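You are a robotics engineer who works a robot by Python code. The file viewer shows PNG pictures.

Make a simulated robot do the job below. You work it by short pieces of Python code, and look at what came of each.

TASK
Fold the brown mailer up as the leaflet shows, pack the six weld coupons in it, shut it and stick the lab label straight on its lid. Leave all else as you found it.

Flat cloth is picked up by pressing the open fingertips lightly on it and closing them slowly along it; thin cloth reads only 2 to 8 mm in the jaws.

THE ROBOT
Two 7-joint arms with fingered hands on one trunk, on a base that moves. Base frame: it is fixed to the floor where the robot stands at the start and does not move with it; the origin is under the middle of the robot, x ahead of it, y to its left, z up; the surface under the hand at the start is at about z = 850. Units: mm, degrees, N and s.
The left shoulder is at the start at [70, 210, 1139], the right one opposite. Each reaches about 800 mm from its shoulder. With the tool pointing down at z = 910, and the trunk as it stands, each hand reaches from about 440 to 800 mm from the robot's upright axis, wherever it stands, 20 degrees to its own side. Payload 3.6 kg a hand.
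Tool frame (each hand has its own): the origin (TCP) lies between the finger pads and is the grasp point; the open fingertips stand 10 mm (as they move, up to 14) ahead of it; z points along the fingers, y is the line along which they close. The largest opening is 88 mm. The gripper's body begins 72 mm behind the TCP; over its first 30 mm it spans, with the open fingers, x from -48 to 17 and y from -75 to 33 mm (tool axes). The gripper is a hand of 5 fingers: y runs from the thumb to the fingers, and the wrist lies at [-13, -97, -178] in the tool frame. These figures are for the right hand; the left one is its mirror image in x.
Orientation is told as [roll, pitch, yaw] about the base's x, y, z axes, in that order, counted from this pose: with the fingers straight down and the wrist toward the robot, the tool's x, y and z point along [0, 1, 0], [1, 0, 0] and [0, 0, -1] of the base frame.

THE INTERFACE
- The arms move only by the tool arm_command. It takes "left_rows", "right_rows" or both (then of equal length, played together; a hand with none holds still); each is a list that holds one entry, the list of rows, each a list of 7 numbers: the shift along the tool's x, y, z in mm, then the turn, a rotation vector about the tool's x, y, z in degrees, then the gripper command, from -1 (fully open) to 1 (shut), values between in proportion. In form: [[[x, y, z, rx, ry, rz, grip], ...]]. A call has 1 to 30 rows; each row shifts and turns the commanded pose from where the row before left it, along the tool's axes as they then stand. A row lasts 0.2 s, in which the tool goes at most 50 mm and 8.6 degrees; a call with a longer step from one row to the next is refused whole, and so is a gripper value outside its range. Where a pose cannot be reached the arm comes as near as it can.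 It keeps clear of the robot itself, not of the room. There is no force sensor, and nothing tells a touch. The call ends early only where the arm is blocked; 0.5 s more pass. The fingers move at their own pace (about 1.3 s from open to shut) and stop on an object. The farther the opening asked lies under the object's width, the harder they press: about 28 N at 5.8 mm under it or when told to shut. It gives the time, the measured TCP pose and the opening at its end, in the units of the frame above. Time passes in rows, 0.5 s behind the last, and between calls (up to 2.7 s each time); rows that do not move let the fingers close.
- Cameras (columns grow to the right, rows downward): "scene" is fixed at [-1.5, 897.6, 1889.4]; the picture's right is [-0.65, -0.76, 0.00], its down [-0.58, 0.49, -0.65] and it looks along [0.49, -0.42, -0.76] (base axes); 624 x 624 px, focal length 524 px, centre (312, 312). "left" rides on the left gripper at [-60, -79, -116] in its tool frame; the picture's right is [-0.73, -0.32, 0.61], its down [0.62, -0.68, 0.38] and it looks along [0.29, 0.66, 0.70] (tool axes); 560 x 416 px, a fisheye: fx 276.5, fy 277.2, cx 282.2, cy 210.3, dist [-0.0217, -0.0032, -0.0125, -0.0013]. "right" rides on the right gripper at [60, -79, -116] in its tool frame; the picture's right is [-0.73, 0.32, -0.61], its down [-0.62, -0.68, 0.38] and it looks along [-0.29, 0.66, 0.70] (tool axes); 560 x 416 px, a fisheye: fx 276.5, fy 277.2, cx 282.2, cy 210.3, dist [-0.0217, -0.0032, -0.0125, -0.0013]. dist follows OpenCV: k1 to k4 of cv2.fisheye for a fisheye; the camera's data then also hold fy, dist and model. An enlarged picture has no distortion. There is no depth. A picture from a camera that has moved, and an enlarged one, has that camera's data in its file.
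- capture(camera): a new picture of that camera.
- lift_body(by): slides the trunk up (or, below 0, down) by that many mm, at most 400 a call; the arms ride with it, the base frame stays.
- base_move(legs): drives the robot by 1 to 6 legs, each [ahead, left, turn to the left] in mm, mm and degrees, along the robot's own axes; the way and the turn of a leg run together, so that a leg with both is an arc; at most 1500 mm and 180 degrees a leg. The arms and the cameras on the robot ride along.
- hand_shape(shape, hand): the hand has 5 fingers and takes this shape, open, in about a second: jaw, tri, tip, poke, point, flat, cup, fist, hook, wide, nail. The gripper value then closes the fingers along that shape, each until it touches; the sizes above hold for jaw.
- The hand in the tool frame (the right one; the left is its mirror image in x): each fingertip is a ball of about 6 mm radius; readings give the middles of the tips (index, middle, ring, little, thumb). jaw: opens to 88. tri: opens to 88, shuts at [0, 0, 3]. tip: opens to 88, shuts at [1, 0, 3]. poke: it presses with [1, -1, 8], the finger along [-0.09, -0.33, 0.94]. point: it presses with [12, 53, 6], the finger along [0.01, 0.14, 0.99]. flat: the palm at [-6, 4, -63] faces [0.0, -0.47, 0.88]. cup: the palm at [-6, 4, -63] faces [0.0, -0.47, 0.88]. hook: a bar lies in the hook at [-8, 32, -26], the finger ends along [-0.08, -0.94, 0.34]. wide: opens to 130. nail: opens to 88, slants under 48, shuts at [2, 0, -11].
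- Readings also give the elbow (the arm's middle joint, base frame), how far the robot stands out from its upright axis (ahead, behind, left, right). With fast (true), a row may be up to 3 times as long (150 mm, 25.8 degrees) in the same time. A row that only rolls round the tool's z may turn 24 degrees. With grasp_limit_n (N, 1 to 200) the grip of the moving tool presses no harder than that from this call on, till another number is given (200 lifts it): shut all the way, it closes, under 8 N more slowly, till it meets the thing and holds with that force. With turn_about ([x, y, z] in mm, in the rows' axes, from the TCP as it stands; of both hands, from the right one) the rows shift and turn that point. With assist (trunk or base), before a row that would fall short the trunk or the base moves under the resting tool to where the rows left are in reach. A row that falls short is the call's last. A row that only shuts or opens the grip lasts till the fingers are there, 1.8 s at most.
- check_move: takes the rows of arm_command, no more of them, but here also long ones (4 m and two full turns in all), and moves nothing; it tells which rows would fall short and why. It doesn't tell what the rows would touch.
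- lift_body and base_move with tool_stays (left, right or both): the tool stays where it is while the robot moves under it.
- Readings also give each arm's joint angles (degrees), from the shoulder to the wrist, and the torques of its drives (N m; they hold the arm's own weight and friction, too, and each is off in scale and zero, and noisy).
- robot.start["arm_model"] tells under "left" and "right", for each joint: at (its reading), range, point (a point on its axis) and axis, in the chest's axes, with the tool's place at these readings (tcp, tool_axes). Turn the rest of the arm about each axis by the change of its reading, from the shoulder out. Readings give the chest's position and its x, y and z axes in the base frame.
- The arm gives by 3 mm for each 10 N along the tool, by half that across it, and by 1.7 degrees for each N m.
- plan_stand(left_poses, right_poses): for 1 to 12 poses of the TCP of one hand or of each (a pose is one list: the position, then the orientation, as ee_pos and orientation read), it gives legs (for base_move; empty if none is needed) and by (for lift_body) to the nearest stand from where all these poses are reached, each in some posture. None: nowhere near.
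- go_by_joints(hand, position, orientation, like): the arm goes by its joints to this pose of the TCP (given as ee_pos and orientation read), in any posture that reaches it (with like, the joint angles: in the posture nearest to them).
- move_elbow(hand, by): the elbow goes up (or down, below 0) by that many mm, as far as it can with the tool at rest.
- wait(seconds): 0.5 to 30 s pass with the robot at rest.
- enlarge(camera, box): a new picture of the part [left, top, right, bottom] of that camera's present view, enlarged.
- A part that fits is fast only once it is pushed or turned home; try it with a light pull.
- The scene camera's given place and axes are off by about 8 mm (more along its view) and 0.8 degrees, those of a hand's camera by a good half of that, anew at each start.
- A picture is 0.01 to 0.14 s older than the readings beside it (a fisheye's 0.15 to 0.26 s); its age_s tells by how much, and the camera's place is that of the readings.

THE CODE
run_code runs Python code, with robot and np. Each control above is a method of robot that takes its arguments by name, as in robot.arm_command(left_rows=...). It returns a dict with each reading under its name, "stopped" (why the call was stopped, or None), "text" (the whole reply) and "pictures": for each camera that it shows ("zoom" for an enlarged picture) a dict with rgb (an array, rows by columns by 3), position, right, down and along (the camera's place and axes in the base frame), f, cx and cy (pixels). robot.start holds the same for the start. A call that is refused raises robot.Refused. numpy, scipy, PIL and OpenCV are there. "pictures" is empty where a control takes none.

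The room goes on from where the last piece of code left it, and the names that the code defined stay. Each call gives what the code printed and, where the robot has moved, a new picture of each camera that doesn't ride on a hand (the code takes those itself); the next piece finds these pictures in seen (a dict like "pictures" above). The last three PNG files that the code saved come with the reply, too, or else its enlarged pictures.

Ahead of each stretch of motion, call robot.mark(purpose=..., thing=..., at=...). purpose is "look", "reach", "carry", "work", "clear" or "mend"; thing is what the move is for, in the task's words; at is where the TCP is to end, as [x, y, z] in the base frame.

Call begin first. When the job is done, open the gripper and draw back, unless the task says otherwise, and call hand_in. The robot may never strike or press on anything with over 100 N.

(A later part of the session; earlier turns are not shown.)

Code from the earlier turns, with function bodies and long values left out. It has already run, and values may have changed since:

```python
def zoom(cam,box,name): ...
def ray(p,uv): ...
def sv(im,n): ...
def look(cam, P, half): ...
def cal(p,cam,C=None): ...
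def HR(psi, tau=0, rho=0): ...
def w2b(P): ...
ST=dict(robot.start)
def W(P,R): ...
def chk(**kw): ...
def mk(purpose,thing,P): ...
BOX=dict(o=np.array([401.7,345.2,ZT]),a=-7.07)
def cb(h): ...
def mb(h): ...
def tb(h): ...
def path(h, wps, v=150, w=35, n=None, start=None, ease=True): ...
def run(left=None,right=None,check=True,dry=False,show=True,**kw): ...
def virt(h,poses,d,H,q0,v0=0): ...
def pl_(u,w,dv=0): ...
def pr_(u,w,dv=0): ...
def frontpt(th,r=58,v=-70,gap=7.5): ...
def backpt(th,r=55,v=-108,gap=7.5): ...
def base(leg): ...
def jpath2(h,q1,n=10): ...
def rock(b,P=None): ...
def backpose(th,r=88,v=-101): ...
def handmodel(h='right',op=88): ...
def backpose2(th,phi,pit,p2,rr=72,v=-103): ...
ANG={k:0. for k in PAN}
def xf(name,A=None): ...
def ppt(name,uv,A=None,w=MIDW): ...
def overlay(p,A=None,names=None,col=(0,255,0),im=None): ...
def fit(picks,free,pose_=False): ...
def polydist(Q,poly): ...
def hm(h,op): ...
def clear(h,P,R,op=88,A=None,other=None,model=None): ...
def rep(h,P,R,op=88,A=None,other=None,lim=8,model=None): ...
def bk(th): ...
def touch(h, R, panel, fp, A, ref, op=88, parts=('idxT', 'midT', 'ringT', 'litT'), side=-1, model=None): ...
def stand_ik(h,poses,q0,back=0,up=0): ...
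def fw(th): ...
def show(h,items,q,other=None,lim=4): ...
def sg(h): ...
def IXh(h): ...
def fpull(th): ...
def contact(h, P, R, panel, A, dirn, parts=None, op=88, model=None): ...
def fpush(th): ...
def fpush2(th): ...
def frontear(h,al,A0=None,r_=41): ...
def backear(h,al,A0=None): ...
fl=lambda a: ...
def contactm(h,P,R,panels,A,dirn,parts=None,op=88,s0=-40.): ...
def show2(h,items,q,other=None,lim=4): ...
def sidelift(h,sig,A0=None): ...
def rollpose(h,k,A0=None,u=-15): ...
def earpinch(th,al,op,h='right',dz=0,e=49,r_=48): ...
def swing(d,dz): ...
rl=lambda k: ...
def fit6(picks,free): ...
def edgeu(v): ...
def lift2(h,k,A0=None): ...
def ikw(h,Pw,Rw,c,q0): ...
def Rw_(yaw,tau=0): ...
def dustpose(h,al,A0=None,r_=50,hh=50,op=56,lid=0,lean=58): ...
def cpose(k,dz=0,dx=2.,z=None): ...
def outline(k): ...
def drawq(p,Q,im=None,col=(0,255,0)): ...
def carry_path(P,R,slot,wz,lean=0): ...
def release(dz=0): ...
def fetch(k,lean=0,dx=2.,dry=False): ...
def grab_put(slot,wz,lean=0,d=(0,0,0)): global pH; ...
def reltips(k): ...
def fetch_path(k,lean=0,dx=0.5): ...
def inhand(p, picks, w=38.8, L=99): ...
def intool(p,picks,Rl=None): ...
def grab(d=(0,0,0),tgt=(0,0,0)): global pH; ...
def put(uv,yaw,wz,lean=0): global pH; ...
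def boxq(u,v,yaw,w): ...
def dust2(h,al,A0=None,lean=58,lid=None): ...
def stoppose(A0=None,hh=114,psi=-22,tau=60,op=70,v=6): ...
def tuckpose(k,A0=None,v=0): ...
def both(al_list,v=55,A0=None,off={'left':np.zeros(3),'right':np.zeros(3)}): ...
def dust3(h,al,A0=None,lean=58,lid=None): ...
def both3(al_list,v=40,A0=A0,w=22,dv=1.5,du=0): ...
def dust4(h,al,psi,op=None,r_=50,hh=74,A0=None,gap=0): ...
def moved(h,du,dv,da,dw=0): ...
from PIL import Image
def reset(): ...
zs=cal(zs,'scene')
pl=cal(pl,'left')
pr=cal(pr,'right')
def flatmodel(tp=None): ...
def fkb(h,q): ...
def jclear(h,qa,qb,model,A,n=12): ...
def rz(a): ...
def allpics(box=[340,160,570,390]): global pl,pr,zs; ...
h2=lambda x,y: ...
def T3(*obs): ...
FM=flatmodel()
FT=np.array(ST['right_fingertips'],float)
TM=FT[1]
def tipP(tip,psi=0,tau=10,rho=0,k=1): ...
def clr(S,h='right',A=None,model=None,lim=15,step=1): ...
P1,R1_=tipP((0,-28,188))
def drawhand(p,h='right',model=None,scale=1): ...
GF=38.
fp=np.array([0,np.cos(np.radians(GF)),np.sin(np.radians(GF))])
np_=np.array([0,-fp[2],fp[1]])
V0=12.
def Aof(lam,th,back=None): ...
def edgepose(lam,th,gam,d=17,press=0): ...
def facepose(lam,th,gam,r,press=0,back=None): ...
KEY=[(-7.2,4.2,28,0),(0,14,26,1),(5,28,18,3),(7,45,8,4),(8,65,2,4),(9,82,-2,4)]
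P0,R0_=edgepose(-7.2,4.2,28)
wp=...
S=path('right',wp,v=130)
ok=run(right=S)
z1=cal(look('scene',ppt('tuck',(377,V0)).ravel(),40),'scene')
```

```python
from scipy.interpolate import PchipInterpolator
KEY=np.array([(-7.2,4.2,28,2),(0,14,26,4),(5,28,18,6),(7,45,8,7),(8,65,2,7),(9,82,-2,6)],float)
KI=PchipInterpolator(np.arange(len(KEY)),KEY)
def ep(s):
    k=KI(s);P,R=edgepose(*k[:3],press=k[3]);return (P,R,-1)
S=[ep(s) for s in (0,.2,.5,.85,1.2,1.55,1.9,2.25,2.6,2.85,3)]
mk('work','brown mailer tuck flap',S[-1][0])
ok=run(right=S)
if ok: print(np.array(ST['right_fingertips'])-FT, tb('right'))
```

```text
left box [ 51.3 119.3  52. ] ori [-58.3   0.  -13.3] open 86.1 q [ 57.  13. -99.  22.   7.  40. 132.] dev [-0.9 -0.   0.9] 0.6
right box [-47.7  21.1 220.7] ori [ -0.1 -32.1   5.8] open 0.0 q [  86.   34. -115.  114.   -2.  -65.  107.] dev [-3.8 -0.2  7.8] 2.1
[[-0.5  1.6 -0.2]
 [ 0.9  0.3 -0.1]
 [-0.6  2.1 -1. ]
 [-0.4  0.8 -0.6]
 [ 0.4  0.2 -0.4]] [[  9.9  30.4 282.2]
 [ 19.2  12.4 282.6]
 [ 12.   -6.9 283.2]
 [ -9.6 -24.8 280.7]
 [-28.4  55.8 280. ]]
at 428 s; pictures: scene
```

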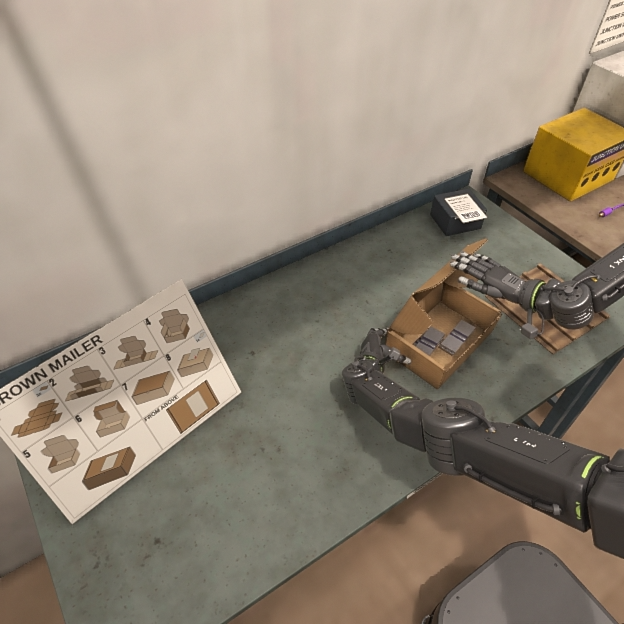

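```python
def cmp(A):
    allpics()
    nm=['base','front','back','lid','dustL','dustR','tuck']
    sv(overlay(zs,A,nm),'zs.png')
    for p,n in ((pl,'pl.png'),(pr,'pr.png')):
        im=overlay(p,A,nm); im=im if hasattr(im,'resize') and not isinstance(im,np.ndarray) else Image.fromarray(im)
        im.resize((1120,832),Image.LANCZOS).save(n)
cmp(Aof(7,45))
```

```text
at 428 s; pictures: zs.png, pl.png, pr.png
```

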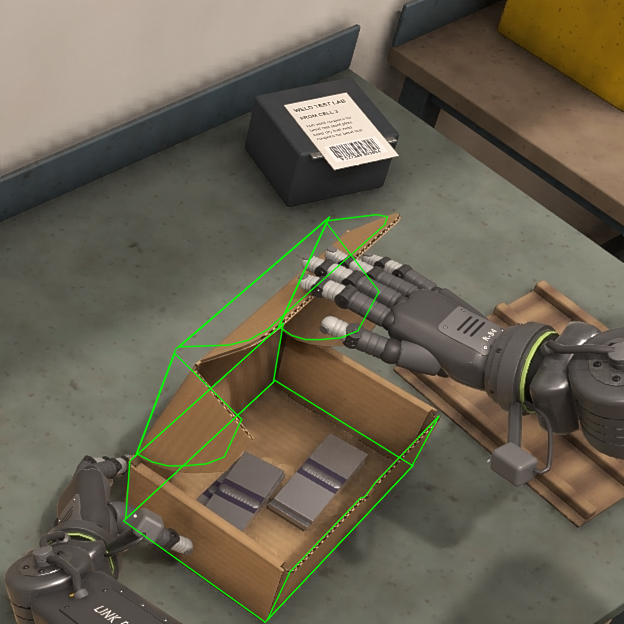

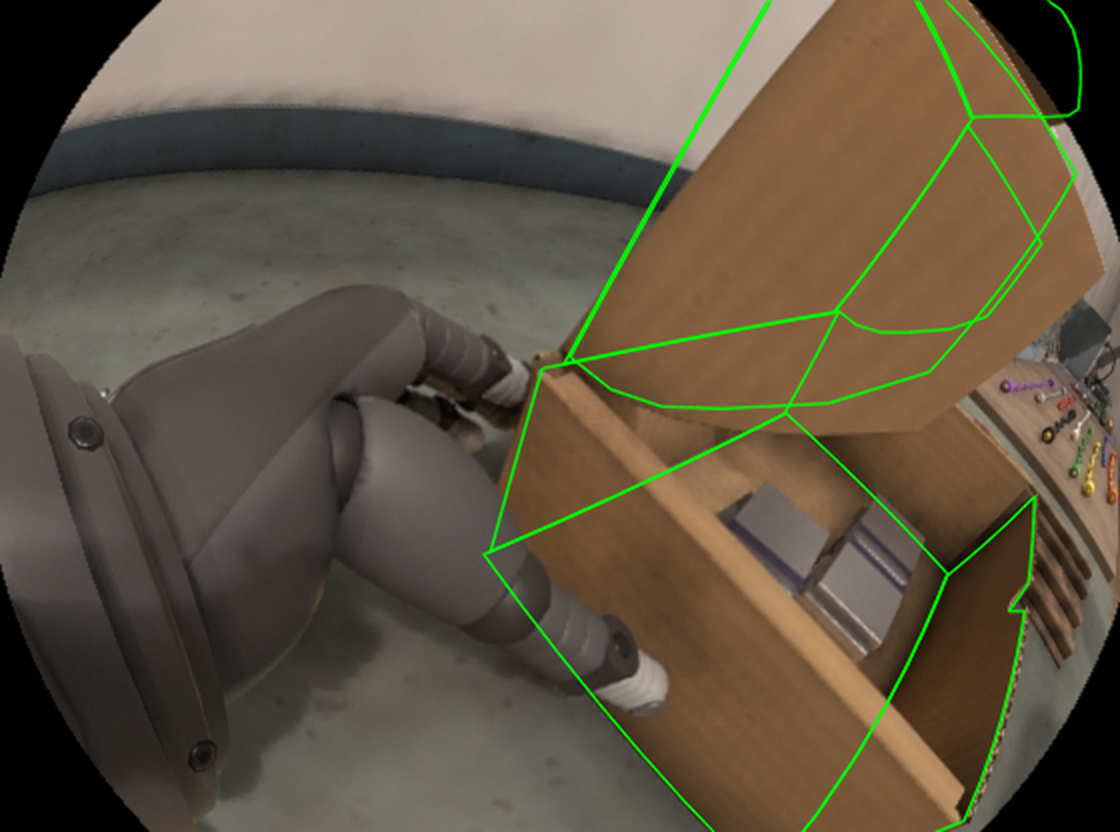

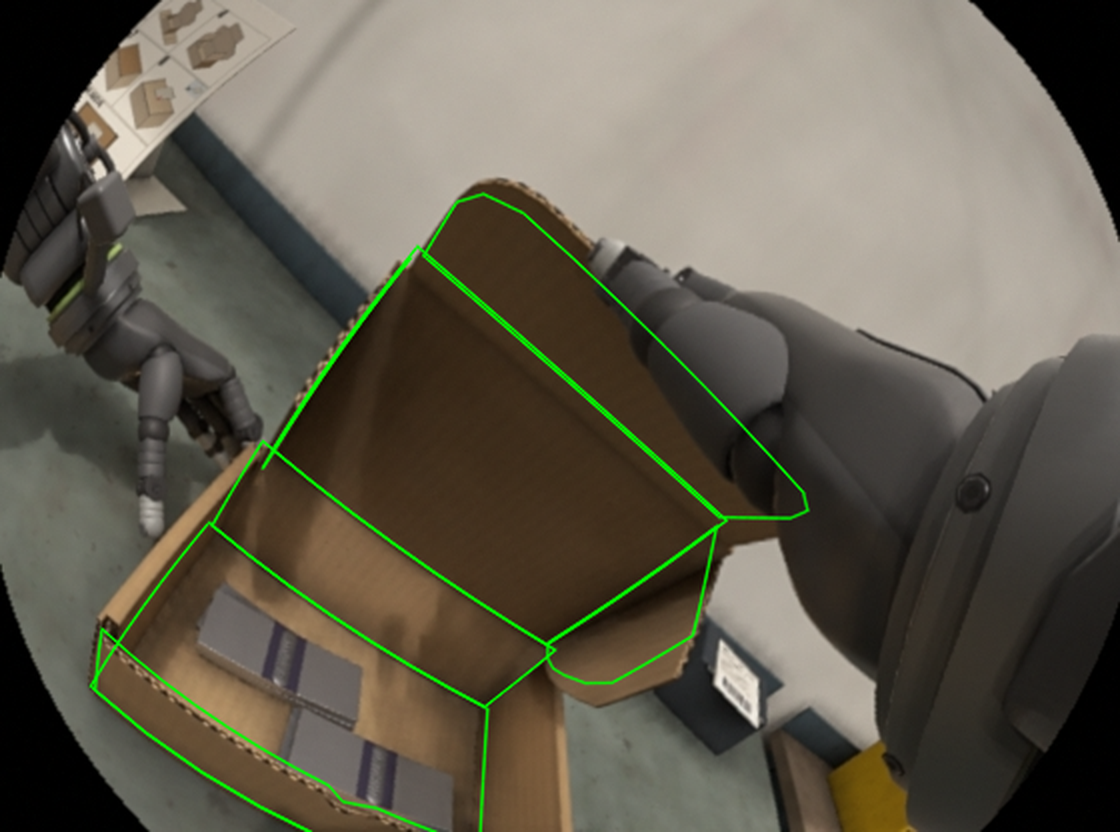

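```python
z1=cal(zoom('scene',[390,220,510,340],'a.png'),'scene')
z2=cal(zoom('right',[150,60,420,330],'b.png'),'right')
picks=[(zs,'dustL',(298,106.5),(194,368)),(zs,'dustL',(274,176),(251,438)),(zs,'tuck',(370,-96),(398,215)),
(pl,'dustL',(274,176),h2(1104,270)),(pl,'dustL',(221,176),h2(925,428)),(pr,'dustR',(274,-176),h2(683,672)),(pr,'dustR',(221,-176),h2(597,707)),(pr,'dustR',(298,-106.5),h2(727,553)),(pr,'tuck',(370,96),h2(475,184))]
ANG.update(lid=20,tuck=15)
fit(picks,['lid','tuck','dustL','dustR'])
print('lam',ANG['lid']+ANG['back']-90, ppt('tuck',(377,V0),w=0), rep('right',*mb('right'),model=flatmodel()))
sv(overlay(z1,ANG,['lid','tuck','dustL','dustR','back']),'c.png'); print(ST['right_joint torques'])
```

```text
{'lid': 19.2, 'tuck': 27.2, 'dustL': 95.6, 'dustR': 95.2} dpose [] res [-1.   0.3  1.7  0.3  2.1  2.5  0.6  0.3 -0.   1.5 -0.5 -0.6  2.  -1.9 -2.9 -2.   5.6 -0.5]
lam 14.450937862863555 [[ -1.7  12.  278.7]] tuck:idxT-1,midT+0,ringT+0,litT+0
[5.66, 0.39, 1.17, -0.52, 2.15, 0.72, 0.11]
at 428 s; pictures: a.png, b.png, c.png
```

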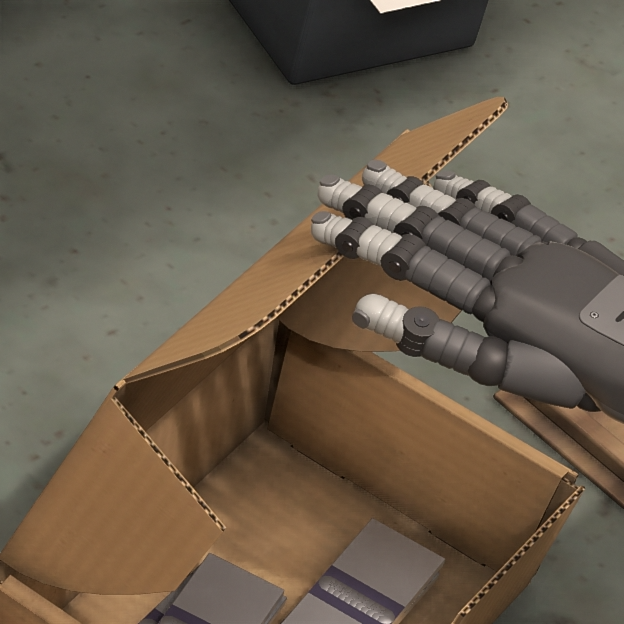

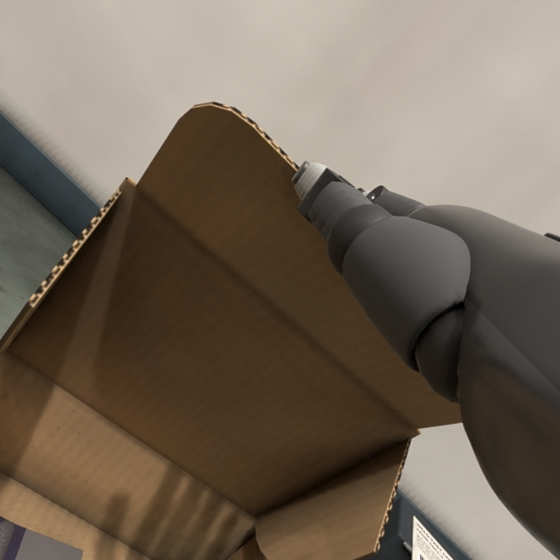

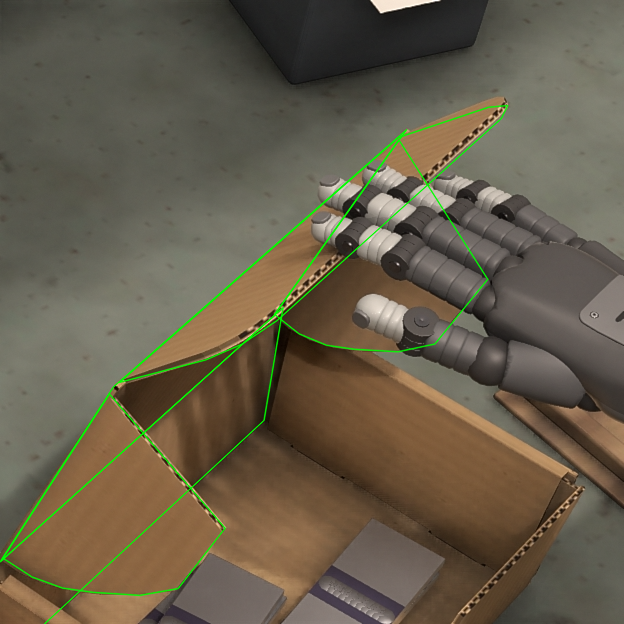

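```python
Pc,Rc=cb('right')
Pn,Rn=edgepose(14.45,27.2,8,d=21,press=0); off0=Pc-Pn; print(off0)
KEY=np.array([(14.45,27.2,8,1.0),(10.5,48,4,.95),(9,66,1,.72),(10,82,-1,.6)],float)
KI=PchipInterpolator(np.arange(len(KEY)),KEY)
def ep(s):
    k=KI(s);P,R=edgepose(*k[:3],d=21);return (P+off0*k[3],R,-1)
S=[ep(s) for s in (.2,.5,.85,1.2,1.6,2,2.4,2.75,3)]
for s in (0,1,2,3): print(ppt('tuck',(377,V0),Aof(*KI(s)[:2]),w=0), ep(s)[0])
mk('work','brown mailer tuck flap',S[-1][0])
ok=run(right=S)
if ok: print(np.array(ST['right_fingertips'])-FT, tb('right'),ST['right_joint torques'])
```

```text
[  4.6  -0.  -12.4]
[[ -1.7  12.  278.7]] [-43.9  21.3 212.9]
[[ -5.9  12.  264.5]] [-44.6  21.3 196.2]
[[-10.9  12.  245.8]] [-47.6  21.3 178.2]
[[-16.3  12.  223.7]] [-51.5  21.3 156.2]
left box [ 54.7 119.2  50.4] ori [-58.3   0.1 -13.3] open 86.1 q [ 57.  14. -99.  24.   6.  38. 132.] dev [ 2.5 -0.1 -0.7] 0.6
right box [-53.5  21.7 158.7] ori [  0.5 -39.6   5.9] open 80.4 q [  75.   32. -118.  108.  -22.  -69.  117.] dev [-2.   0.4  2.5] 0.7
[[ 0.1  0.4  0.7]
 [-0.1 -0.6  0. ]
 [-1.4  0.3 -0.8]
 [-0.4  0.8 -0.6]
 [ 0.4  0.2 -0.4]] [[ -4.8  31.5 225.8]
 [  4.2  12.  228.1]
 [ -3.4  -7.1 226.9]
 [-23.2 -24.5 222.8]
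 [-42.4  56.1 220.2]] [9.12, 0.72, 4.66, 0.56, -0.12, 0.01, 0.1]
at 431 s; pictures: scene
```

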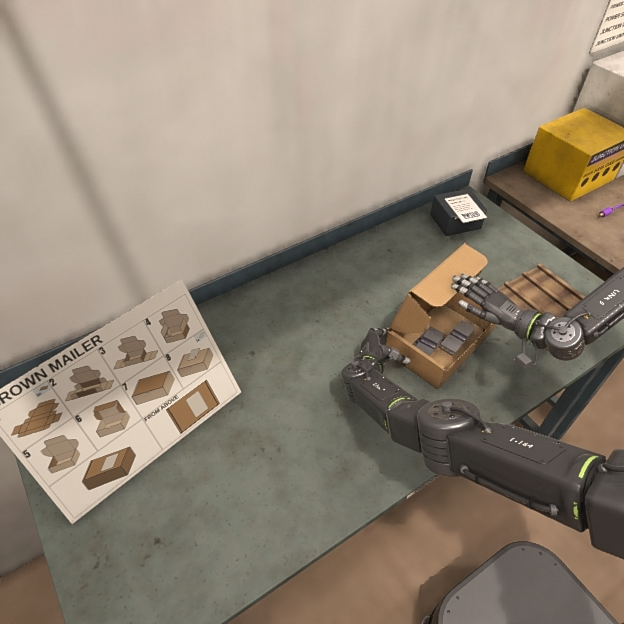

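```python
cmp(Aof(10,82))
```

```text
at 431 s; pictures: zs.png, pl.png, pr.png
```

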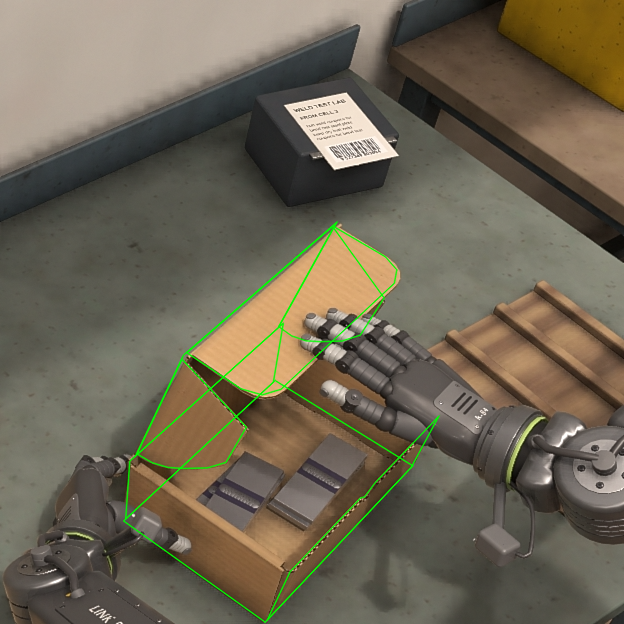

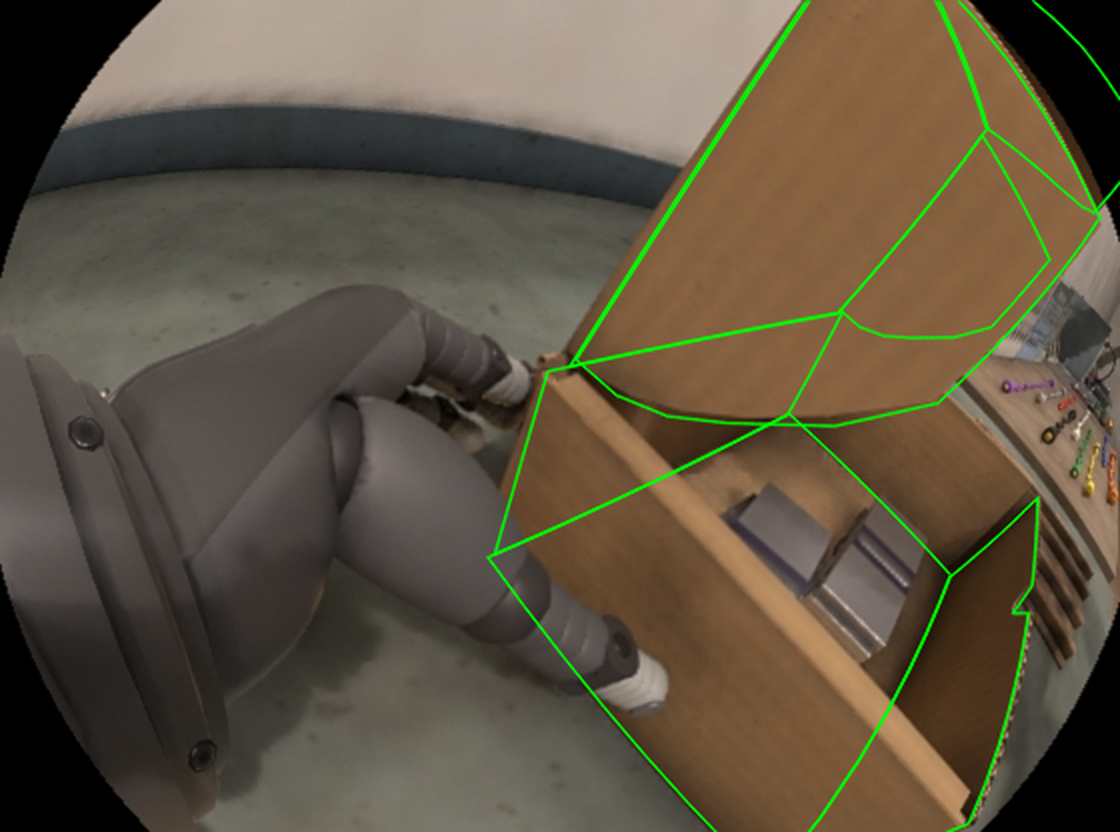

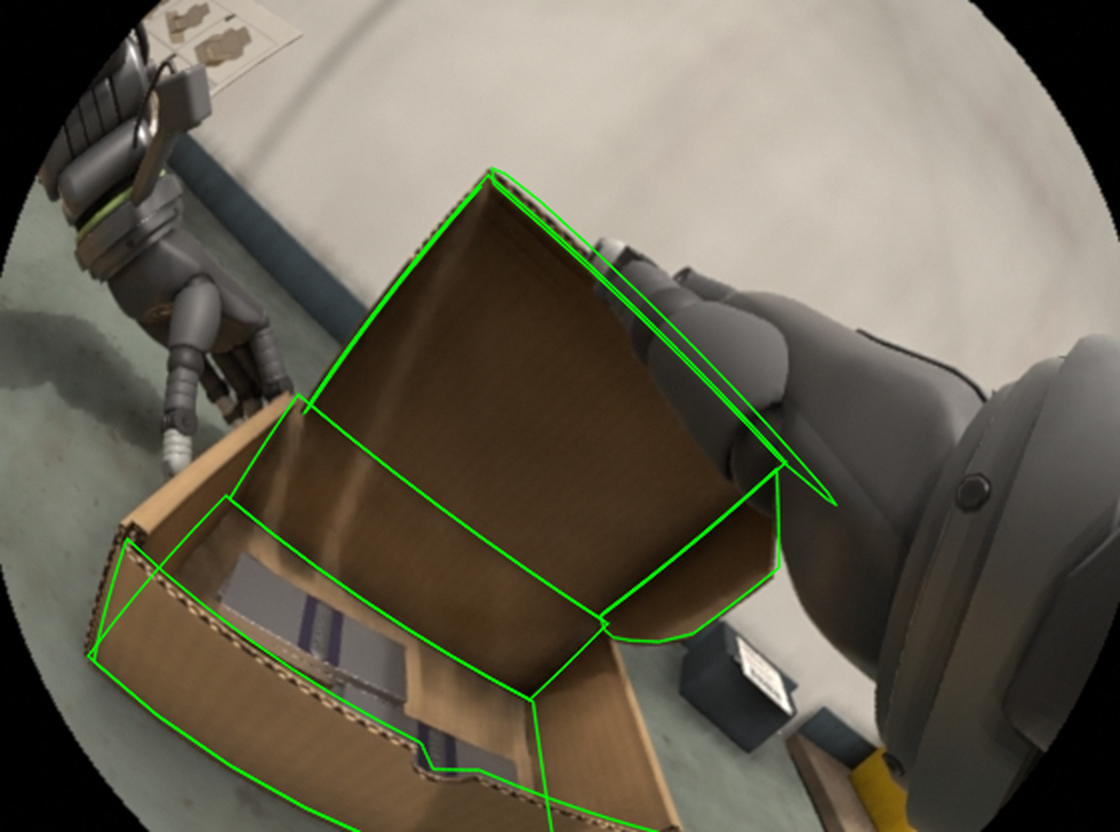

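```python
z1=cal(zoom('scene',[390,220,510,340],'a.png'),'scene')
for th in (85,):
    sv(overlay(z1,Aof(9.5,th),['lid','tuck','dustL','dustR','back']),'b.png')
def tipcoord(A):
    T=tb('right')[1]; C=ppt('tuck',(303,V0),A,w=0).ravel(); E=ppt('tuck',(377,V0),A,w=0).ravel(); t=(E-C)/74; n=np.array([t[2],0,-t[0]])
    return (T-C)@t,(T-C)@n
print(tipcoord(Aof(9.5,85)))
Pc,Rc=cb('right'); print(Pc-facepose(9.5,85,-1,53)[0])
```

```text
(np.float64(54.37138235313363), np.float64(5.901386113861675))
[ 1.8 -0.  -3.2]
at 431 s; pictures: a.png, b.png
```

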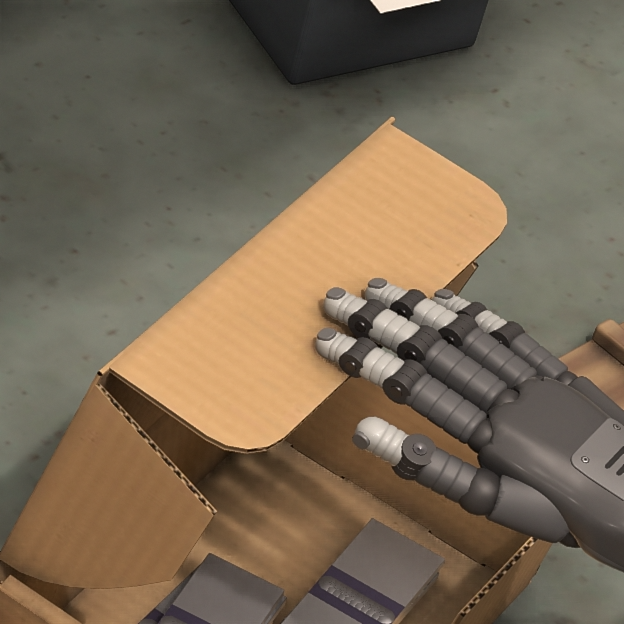

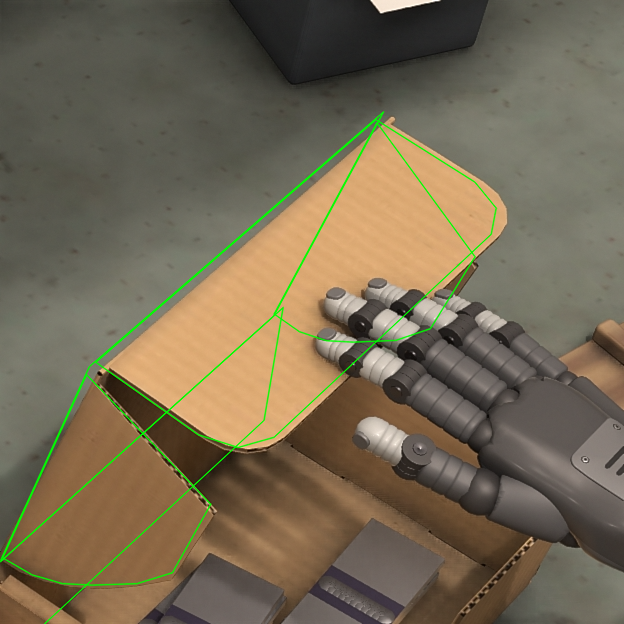

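```python
off1=Pc-facepose(10.5,84.5,-1,52,press=3.5)[0]; print(off1)
KEY=np.array([(10.5,84.5,-1,52),(16,95,-1,51),(28,99,1,50),(42,100,3,48.5),(54,100,5,47.5)],float)
KI=PchipInterpolator(np.arange(len(KEY)),KEY)
def fpth(s):
    k=KI(s);P,R=facepose(*k,press=3.5);return (P+off1*max(0,1-s/2),R,-1)
S=[fpth(s) for s in (.2,.5,.85,1.2,1.55,1.9,2.25,2.6,2.95,3.3,3.6,3.85,4)]
for (P,R,g) in S: print((P+R@TM).round(),end=' ')
mk('work','brown mailer lid',S[-1][0])
ok=run(right=S)
if ok: print(np.array(ST['right_fingertips'])-FT, tb('right'),ST['right_joint torques'])
```

```text
[ 3.1 -0.   1.1]
[  6.  12. 222.] [  2.  12. 217.] [ -3.  12. 210.] [ -9.  12. 204.] [-17.  12. 195.] [-26.  12. 186.] [-34.  12. 176.] [-42.  12. 166.] [-48.  12. 155.] [-53.  12. 145.] [-57.  12. 136.] [-60.  12. 129.] [-61.  12. 125.] left box [ 54.3 119.2  50.7] ori [-58.3   0.1 -13.3] open 86.1 q [ 57.  14. -99.  24.   6.  39. 132.] dev [ 2.1 -0.1 -0.4] 0.6
right box [-129.3   21.3   66.4] ori [  0.4 -33.9   5.5] open 0.1 q [  59.   34. -117.  106.  -32.  -71.  116.] dev [-2.6  0.   3.8] 1.0
[[-0.4  0.9  2.1]
 [ 0.4  0.3  0.1]
 [ 0.   0.3  0.1]
 [-0.4  0.8 -0.6]
 [ 0.4  0.2 -0.4]] [[ -73.    30.3  127.4]
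 [ -64.3   11.7  130.2]
 [ -72.5   -6.4  128.6]
 [ -93.2  -25.   127.2]
 [-111.9   55.7  126.5]] [8.47, 1.46, 4.56, 1.7, -0.11, -0.03, 0.02]
at 434 s; pictures: scene
```

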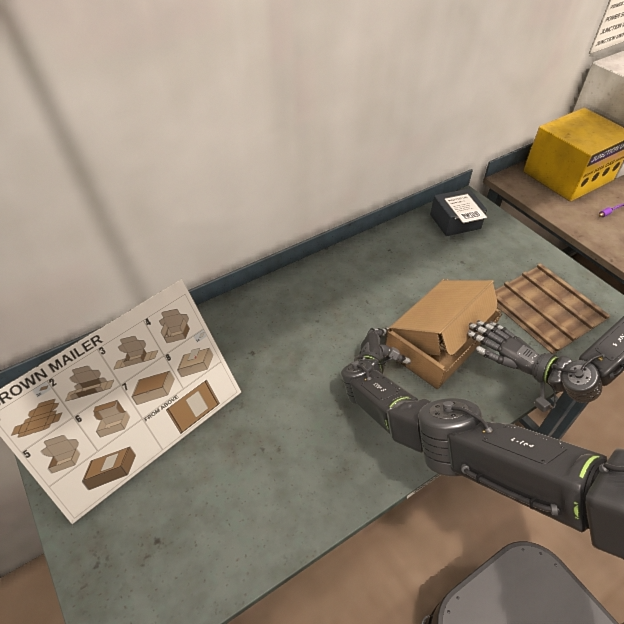

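```python
cmp(Aof(54,100))
```

```text
at 434 s; pictures: zs.png, pl.png, pr.png
```

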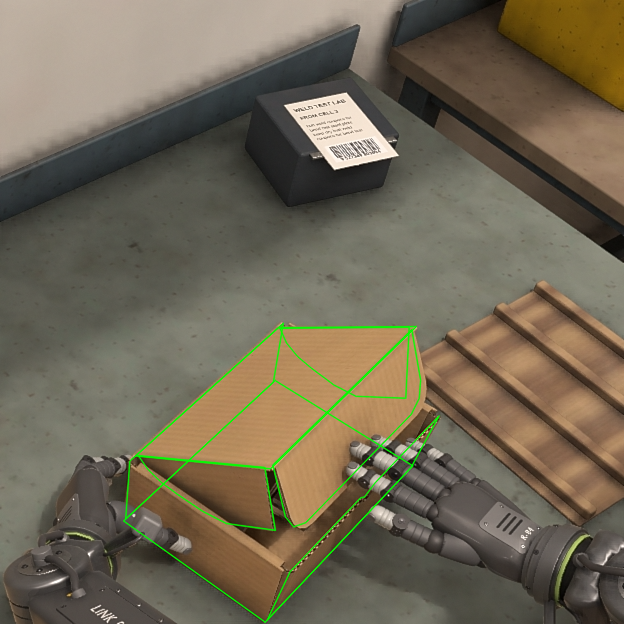

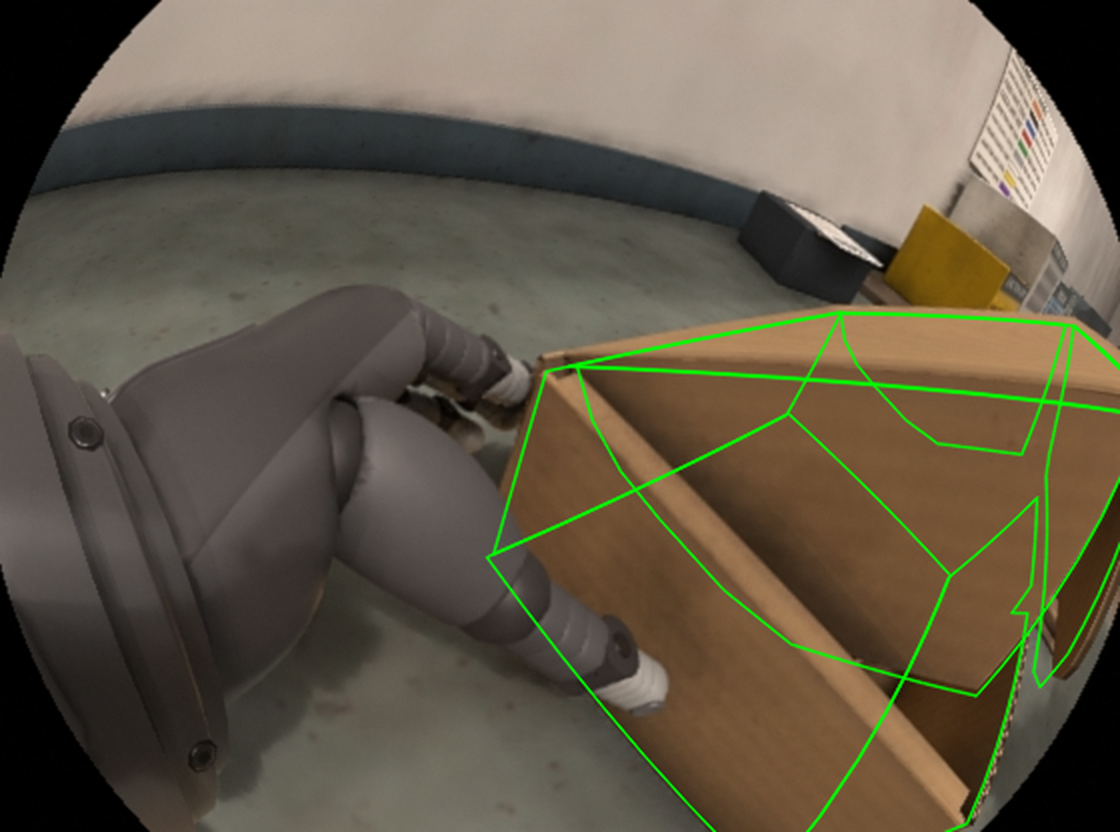

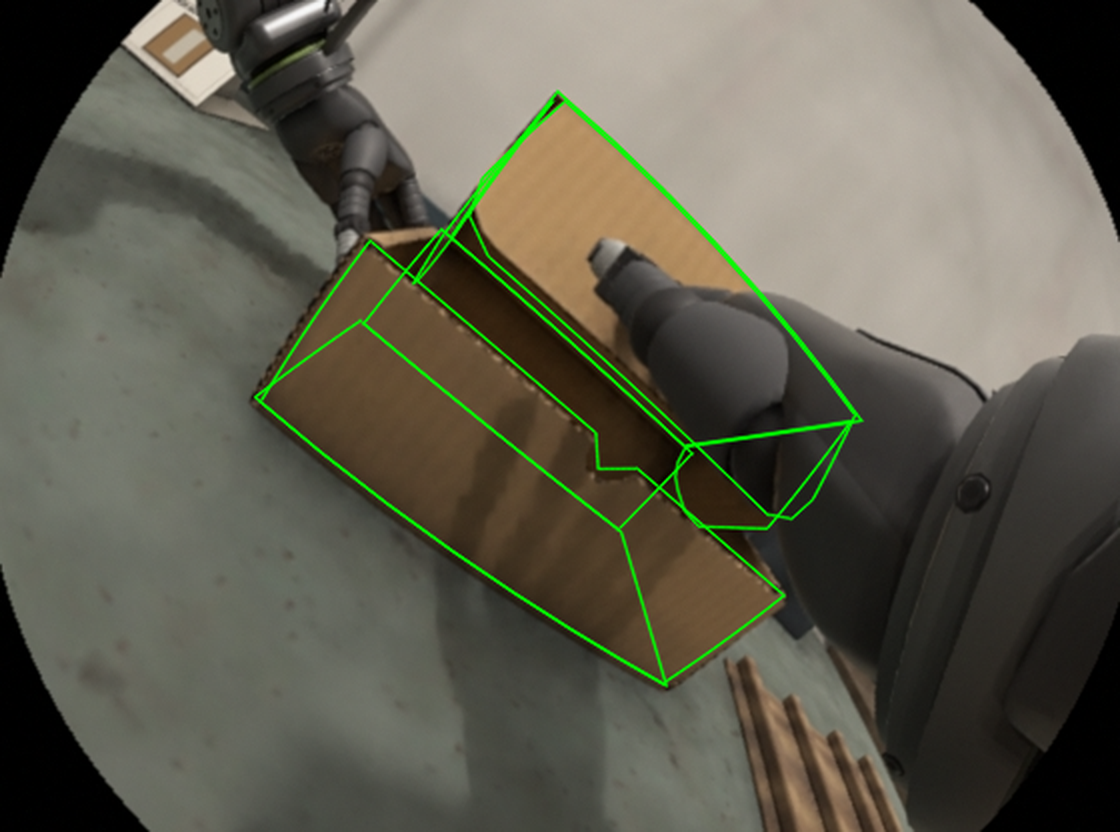

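```python
z1=cal(zoom('scene',[420,270,520,370],'a.png'),'scene')
z2=cal(zoom('left',[440,280,560,416],'b.png'),'left')
z3=cal(zoom('right',[150,30,410,320],'c.png'),'right')
print(z1['rgb'].shape,z2['rgb'].shape,z3['rgb'].shape)
```

```text
(624, 624, 3) (560, 560, 3) (560, 560, 3)
at 434 s; pictures: a.png, b.png, c.png
```

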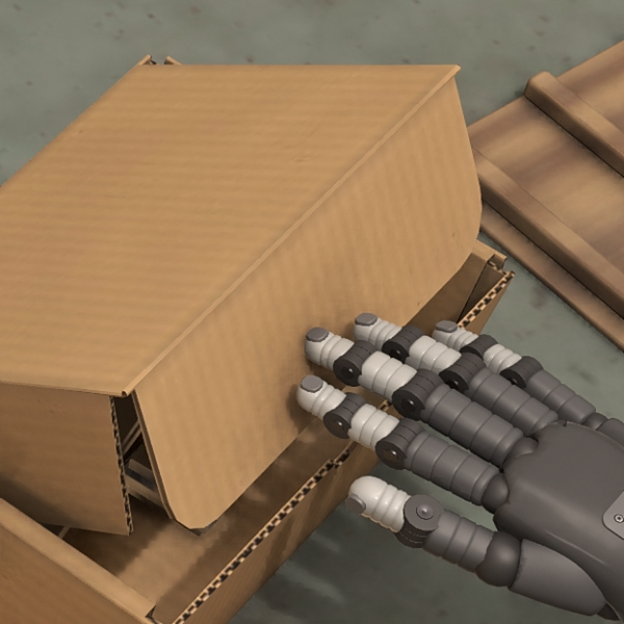

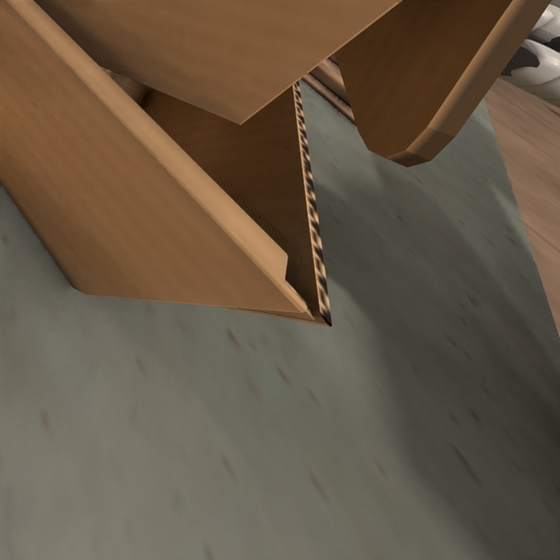

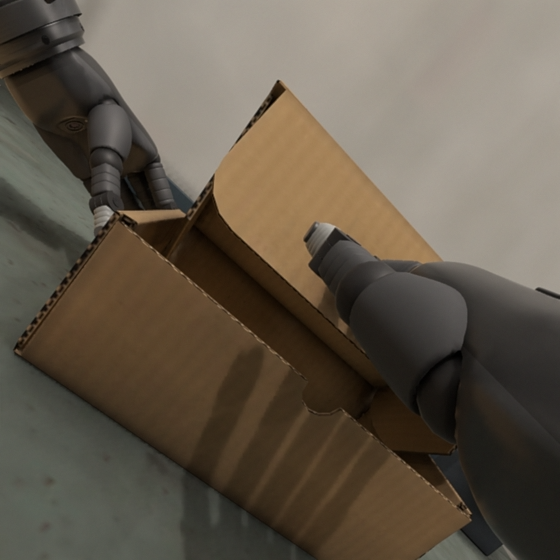

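```python
def onv(p,uv,v):
    d=np.array(ray(p,uv)).ravel()[-3:]; o=w2b(np.array(p['position'],float)); Rb=W(np.zeros(3),np.eye(3))[1]; d=Rb.T@d
    return o+d*(v-o[1])/d[1]
print('tuck tip L',onv(z2,(388,157),81),onv(z2,(420,162),96),'front',onv(z2,(327,324),115.5),'dust',onv(z2,(241,124),99))
picks=[(z2,'tuck',(377,81),(388,157)),(z2,'front',(-155,115.5),(328,324)),(z2,'dustL',(274,176),(241,124)),
(z3,'front',(-155,115.5),(117,219)),(z3,'front',(-155,-115.5),(470,516)),(z3,'base',(-77,118.5),(15,352)),(z3,'lid',(304.5,107.5),(279,81)),(z3,'tuck',(377,81),(231,227)),
(z1,'lid',(304.5,107.5),(126,395)),(z1,'lid',(304.5,-107.5),(459,69)),(z1,'front',(-155,-115.5),(513,273)),(z1,'tuck',(377,81),(208,527)),(z1,'dustL',(274,176),(130,534))]
ANG.update(Aof(53.5,96))
fit(picks,['front','lid','tuck','dustL'],True);print(BOX)
print(ppt('tuck',(377,0),w=0),ppt('front',(-155,50),w=2.8),ppt('lid',(155,0)),tipcoord(ANG))
sv(overlay(z2,ANG,['front','tuck','dustL','outL']),'b.png');sv(overlay(z3,ANG,['front','tuck','lid']),'c.png');sv(overlay(z1,ANG,['front','tuck','lid','dustL']),'a.png')
```

```text
tuck tip L [-76.4  81.  105.1] [-68.9  96.  115.2] front [-83.1 115.5  79.8] dust [-51.9  99.   94.3]
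{'front': 84.9, 'lid': 58.7, 'tuck': 92.7, 'dustL': 96.9} dpose [ 0.2  0.3 -0.2] res [-1.7  1.3 -1.6  1.7  0.1  1.5  2.3 -1.2  0.6 -1.1  2.3 -4.  -0.  -1.3 -0.4  0.6 -1.7 -1.2 -0.2 -1.3  0.6  0.5  5.9 -2.1  1.7 -1.4]
{'o': array([407.6, 140.4, 850. ]), 'a': np.float64(5.826544226464106)}
[[-78.1   0.  105. ]] [[-82.5  50.   79.2]] [[83.4  0.  79.1]] (np.float64(45.50710164108784), np.float64(2.5050573549999067))
at 434 s; pictures: b.png, c.png, a.png
```

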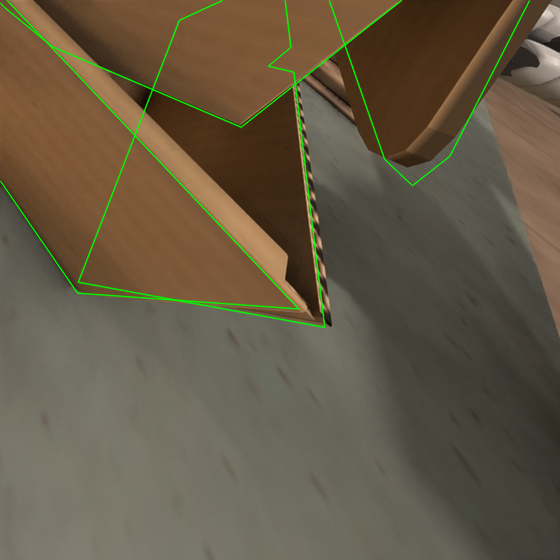

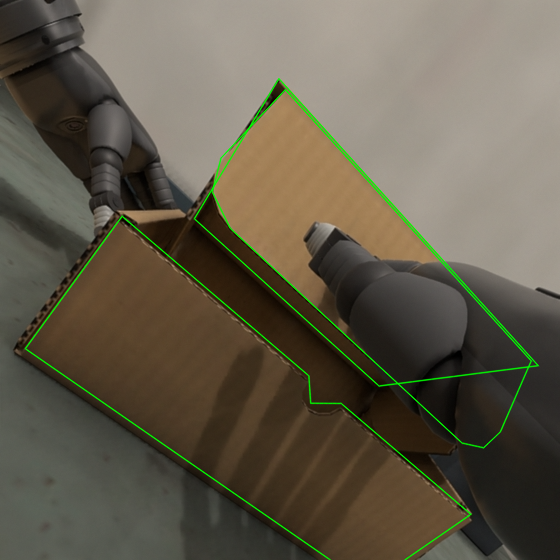

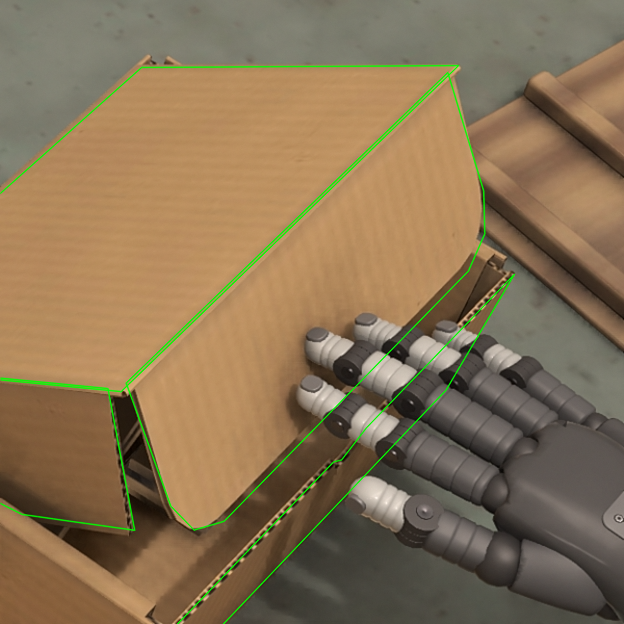

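```python
print(np.array(ST['left_fingertips']))
Pc,Rc=cb('right')
KEY=np.array([(53.7,93,5,45.5),(58,97,6,45),(63,98,7,44.5),(68.3,97.5,8,44)],float)
KI=PchipInterpolator(np.arange(len(KEY)),KEY)
off2=Pc-facepose(*KEY[0],press=8)[0]; print(off2)
def fpth(s):
    k=KI(s);P,R=facepose(*k,press=8);return (P+off2,R,-1)
S=[fpth(s) for s in (.3,.7,1.1,1.55,2,2.4,2.75,3)]
dev=tb('right')[1]-(Pc+Rc@TM)
for (P,R,g),s in zip(S,(.3,.7,1.1,1.55,2,2.4,2.75,3)): print((P+R@TM+dev).round(),ppt('tuck',(377,0),Aof(*KI(s)[:2]),w=0).round())
print(rep('right',S[-1][0]+np.array([-2.6,0,3.8]),S[-1][1],A=Aof(68.3,97.5),model=FM))
mk('work','brown mailer lid',S[-1][0])
ok=run(right=S)
if ok: print(np.array(ST['right_fingertips'])-FT, tb('right'),np.array(ST['left_fingertips']))
```

```text
[[ -4.8  45.6   3.9]
 [  8.1  49.5   3.3]
 [ 24.7  49.8   0.1]
 [ 35.7  47.7 -15.5]
 [  0.3 -50.    1.1]]
[-0.6 -0.7 -3.3]
[-64.  11. 127.] [[-76.   0. 101.]]
[-65.  11. 122.] [[-75.   0.  95.]]
[-65.  11. 117.] [[-75.   0.  90.]]
[-66.  11. 112.] [[-74.   0.  83.]]
[-67.  11. 106.] [[-74.   0.  77.]]
[-67.  11. 101.] [[-74.   0.  71.]]
[-68.  11.  96.] [[-74.   0.  66.]]
[-69.  11.  93.] [[-74.   0.  62.]]
front:idxT+5,ringT+6,midT+7 | tuck:midT-5,ringT+3,idxT+5
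left box [ 53.6 119.2  50.7] ori [-58.3   0.1 -13.3] open 86.1 q [ 57.  14. -99.  24.   6.  38. 132.] dev [ 2.1 -0.  -0.4] 0.6
right box [-135.6   21.4   31.3] ori [  0.3 -31.1   5.6] open 0.1 q [  56.   32. -118.  101.  -32.  -68.  118.] dev [-1.4  0.8  2.7] 1.1
[[ 0.1  2.  -1.2]
 [ 1.  -1.2  1.8]
 [ 0.   0.3  0.1]
 [-0.4  0.8 -0.6]
 [ 0.4  0.2 -0.4]] [[ -77.1   31.2   92.9]
 [ -67.9   12.8   89.6]
 [ -75.6   -6.    90.7]
 [ -96.3  -24.7   90.3]
 [-115.4   55.9   90.4]] [[ -4.8  45.6   3.9]
 [  8.1  49.5   3.3]
 [ 24.7  49.8   0.1]
 [ 35.7  47.7 -15.5]
 [  0.3 -50.    1.1]]
at 436 s; pictures: scene
```

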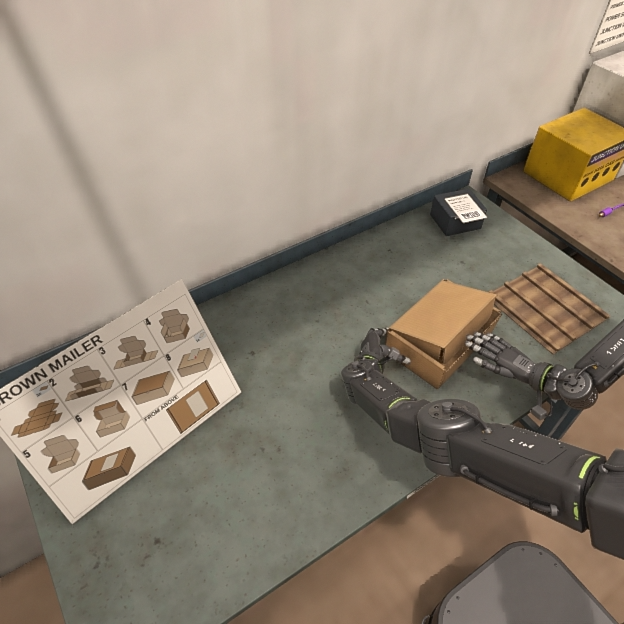

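```python
allpics([400,260,540,400])
```

```text
at 436 s; pictures: zs.png, pl.png, pr.png
```

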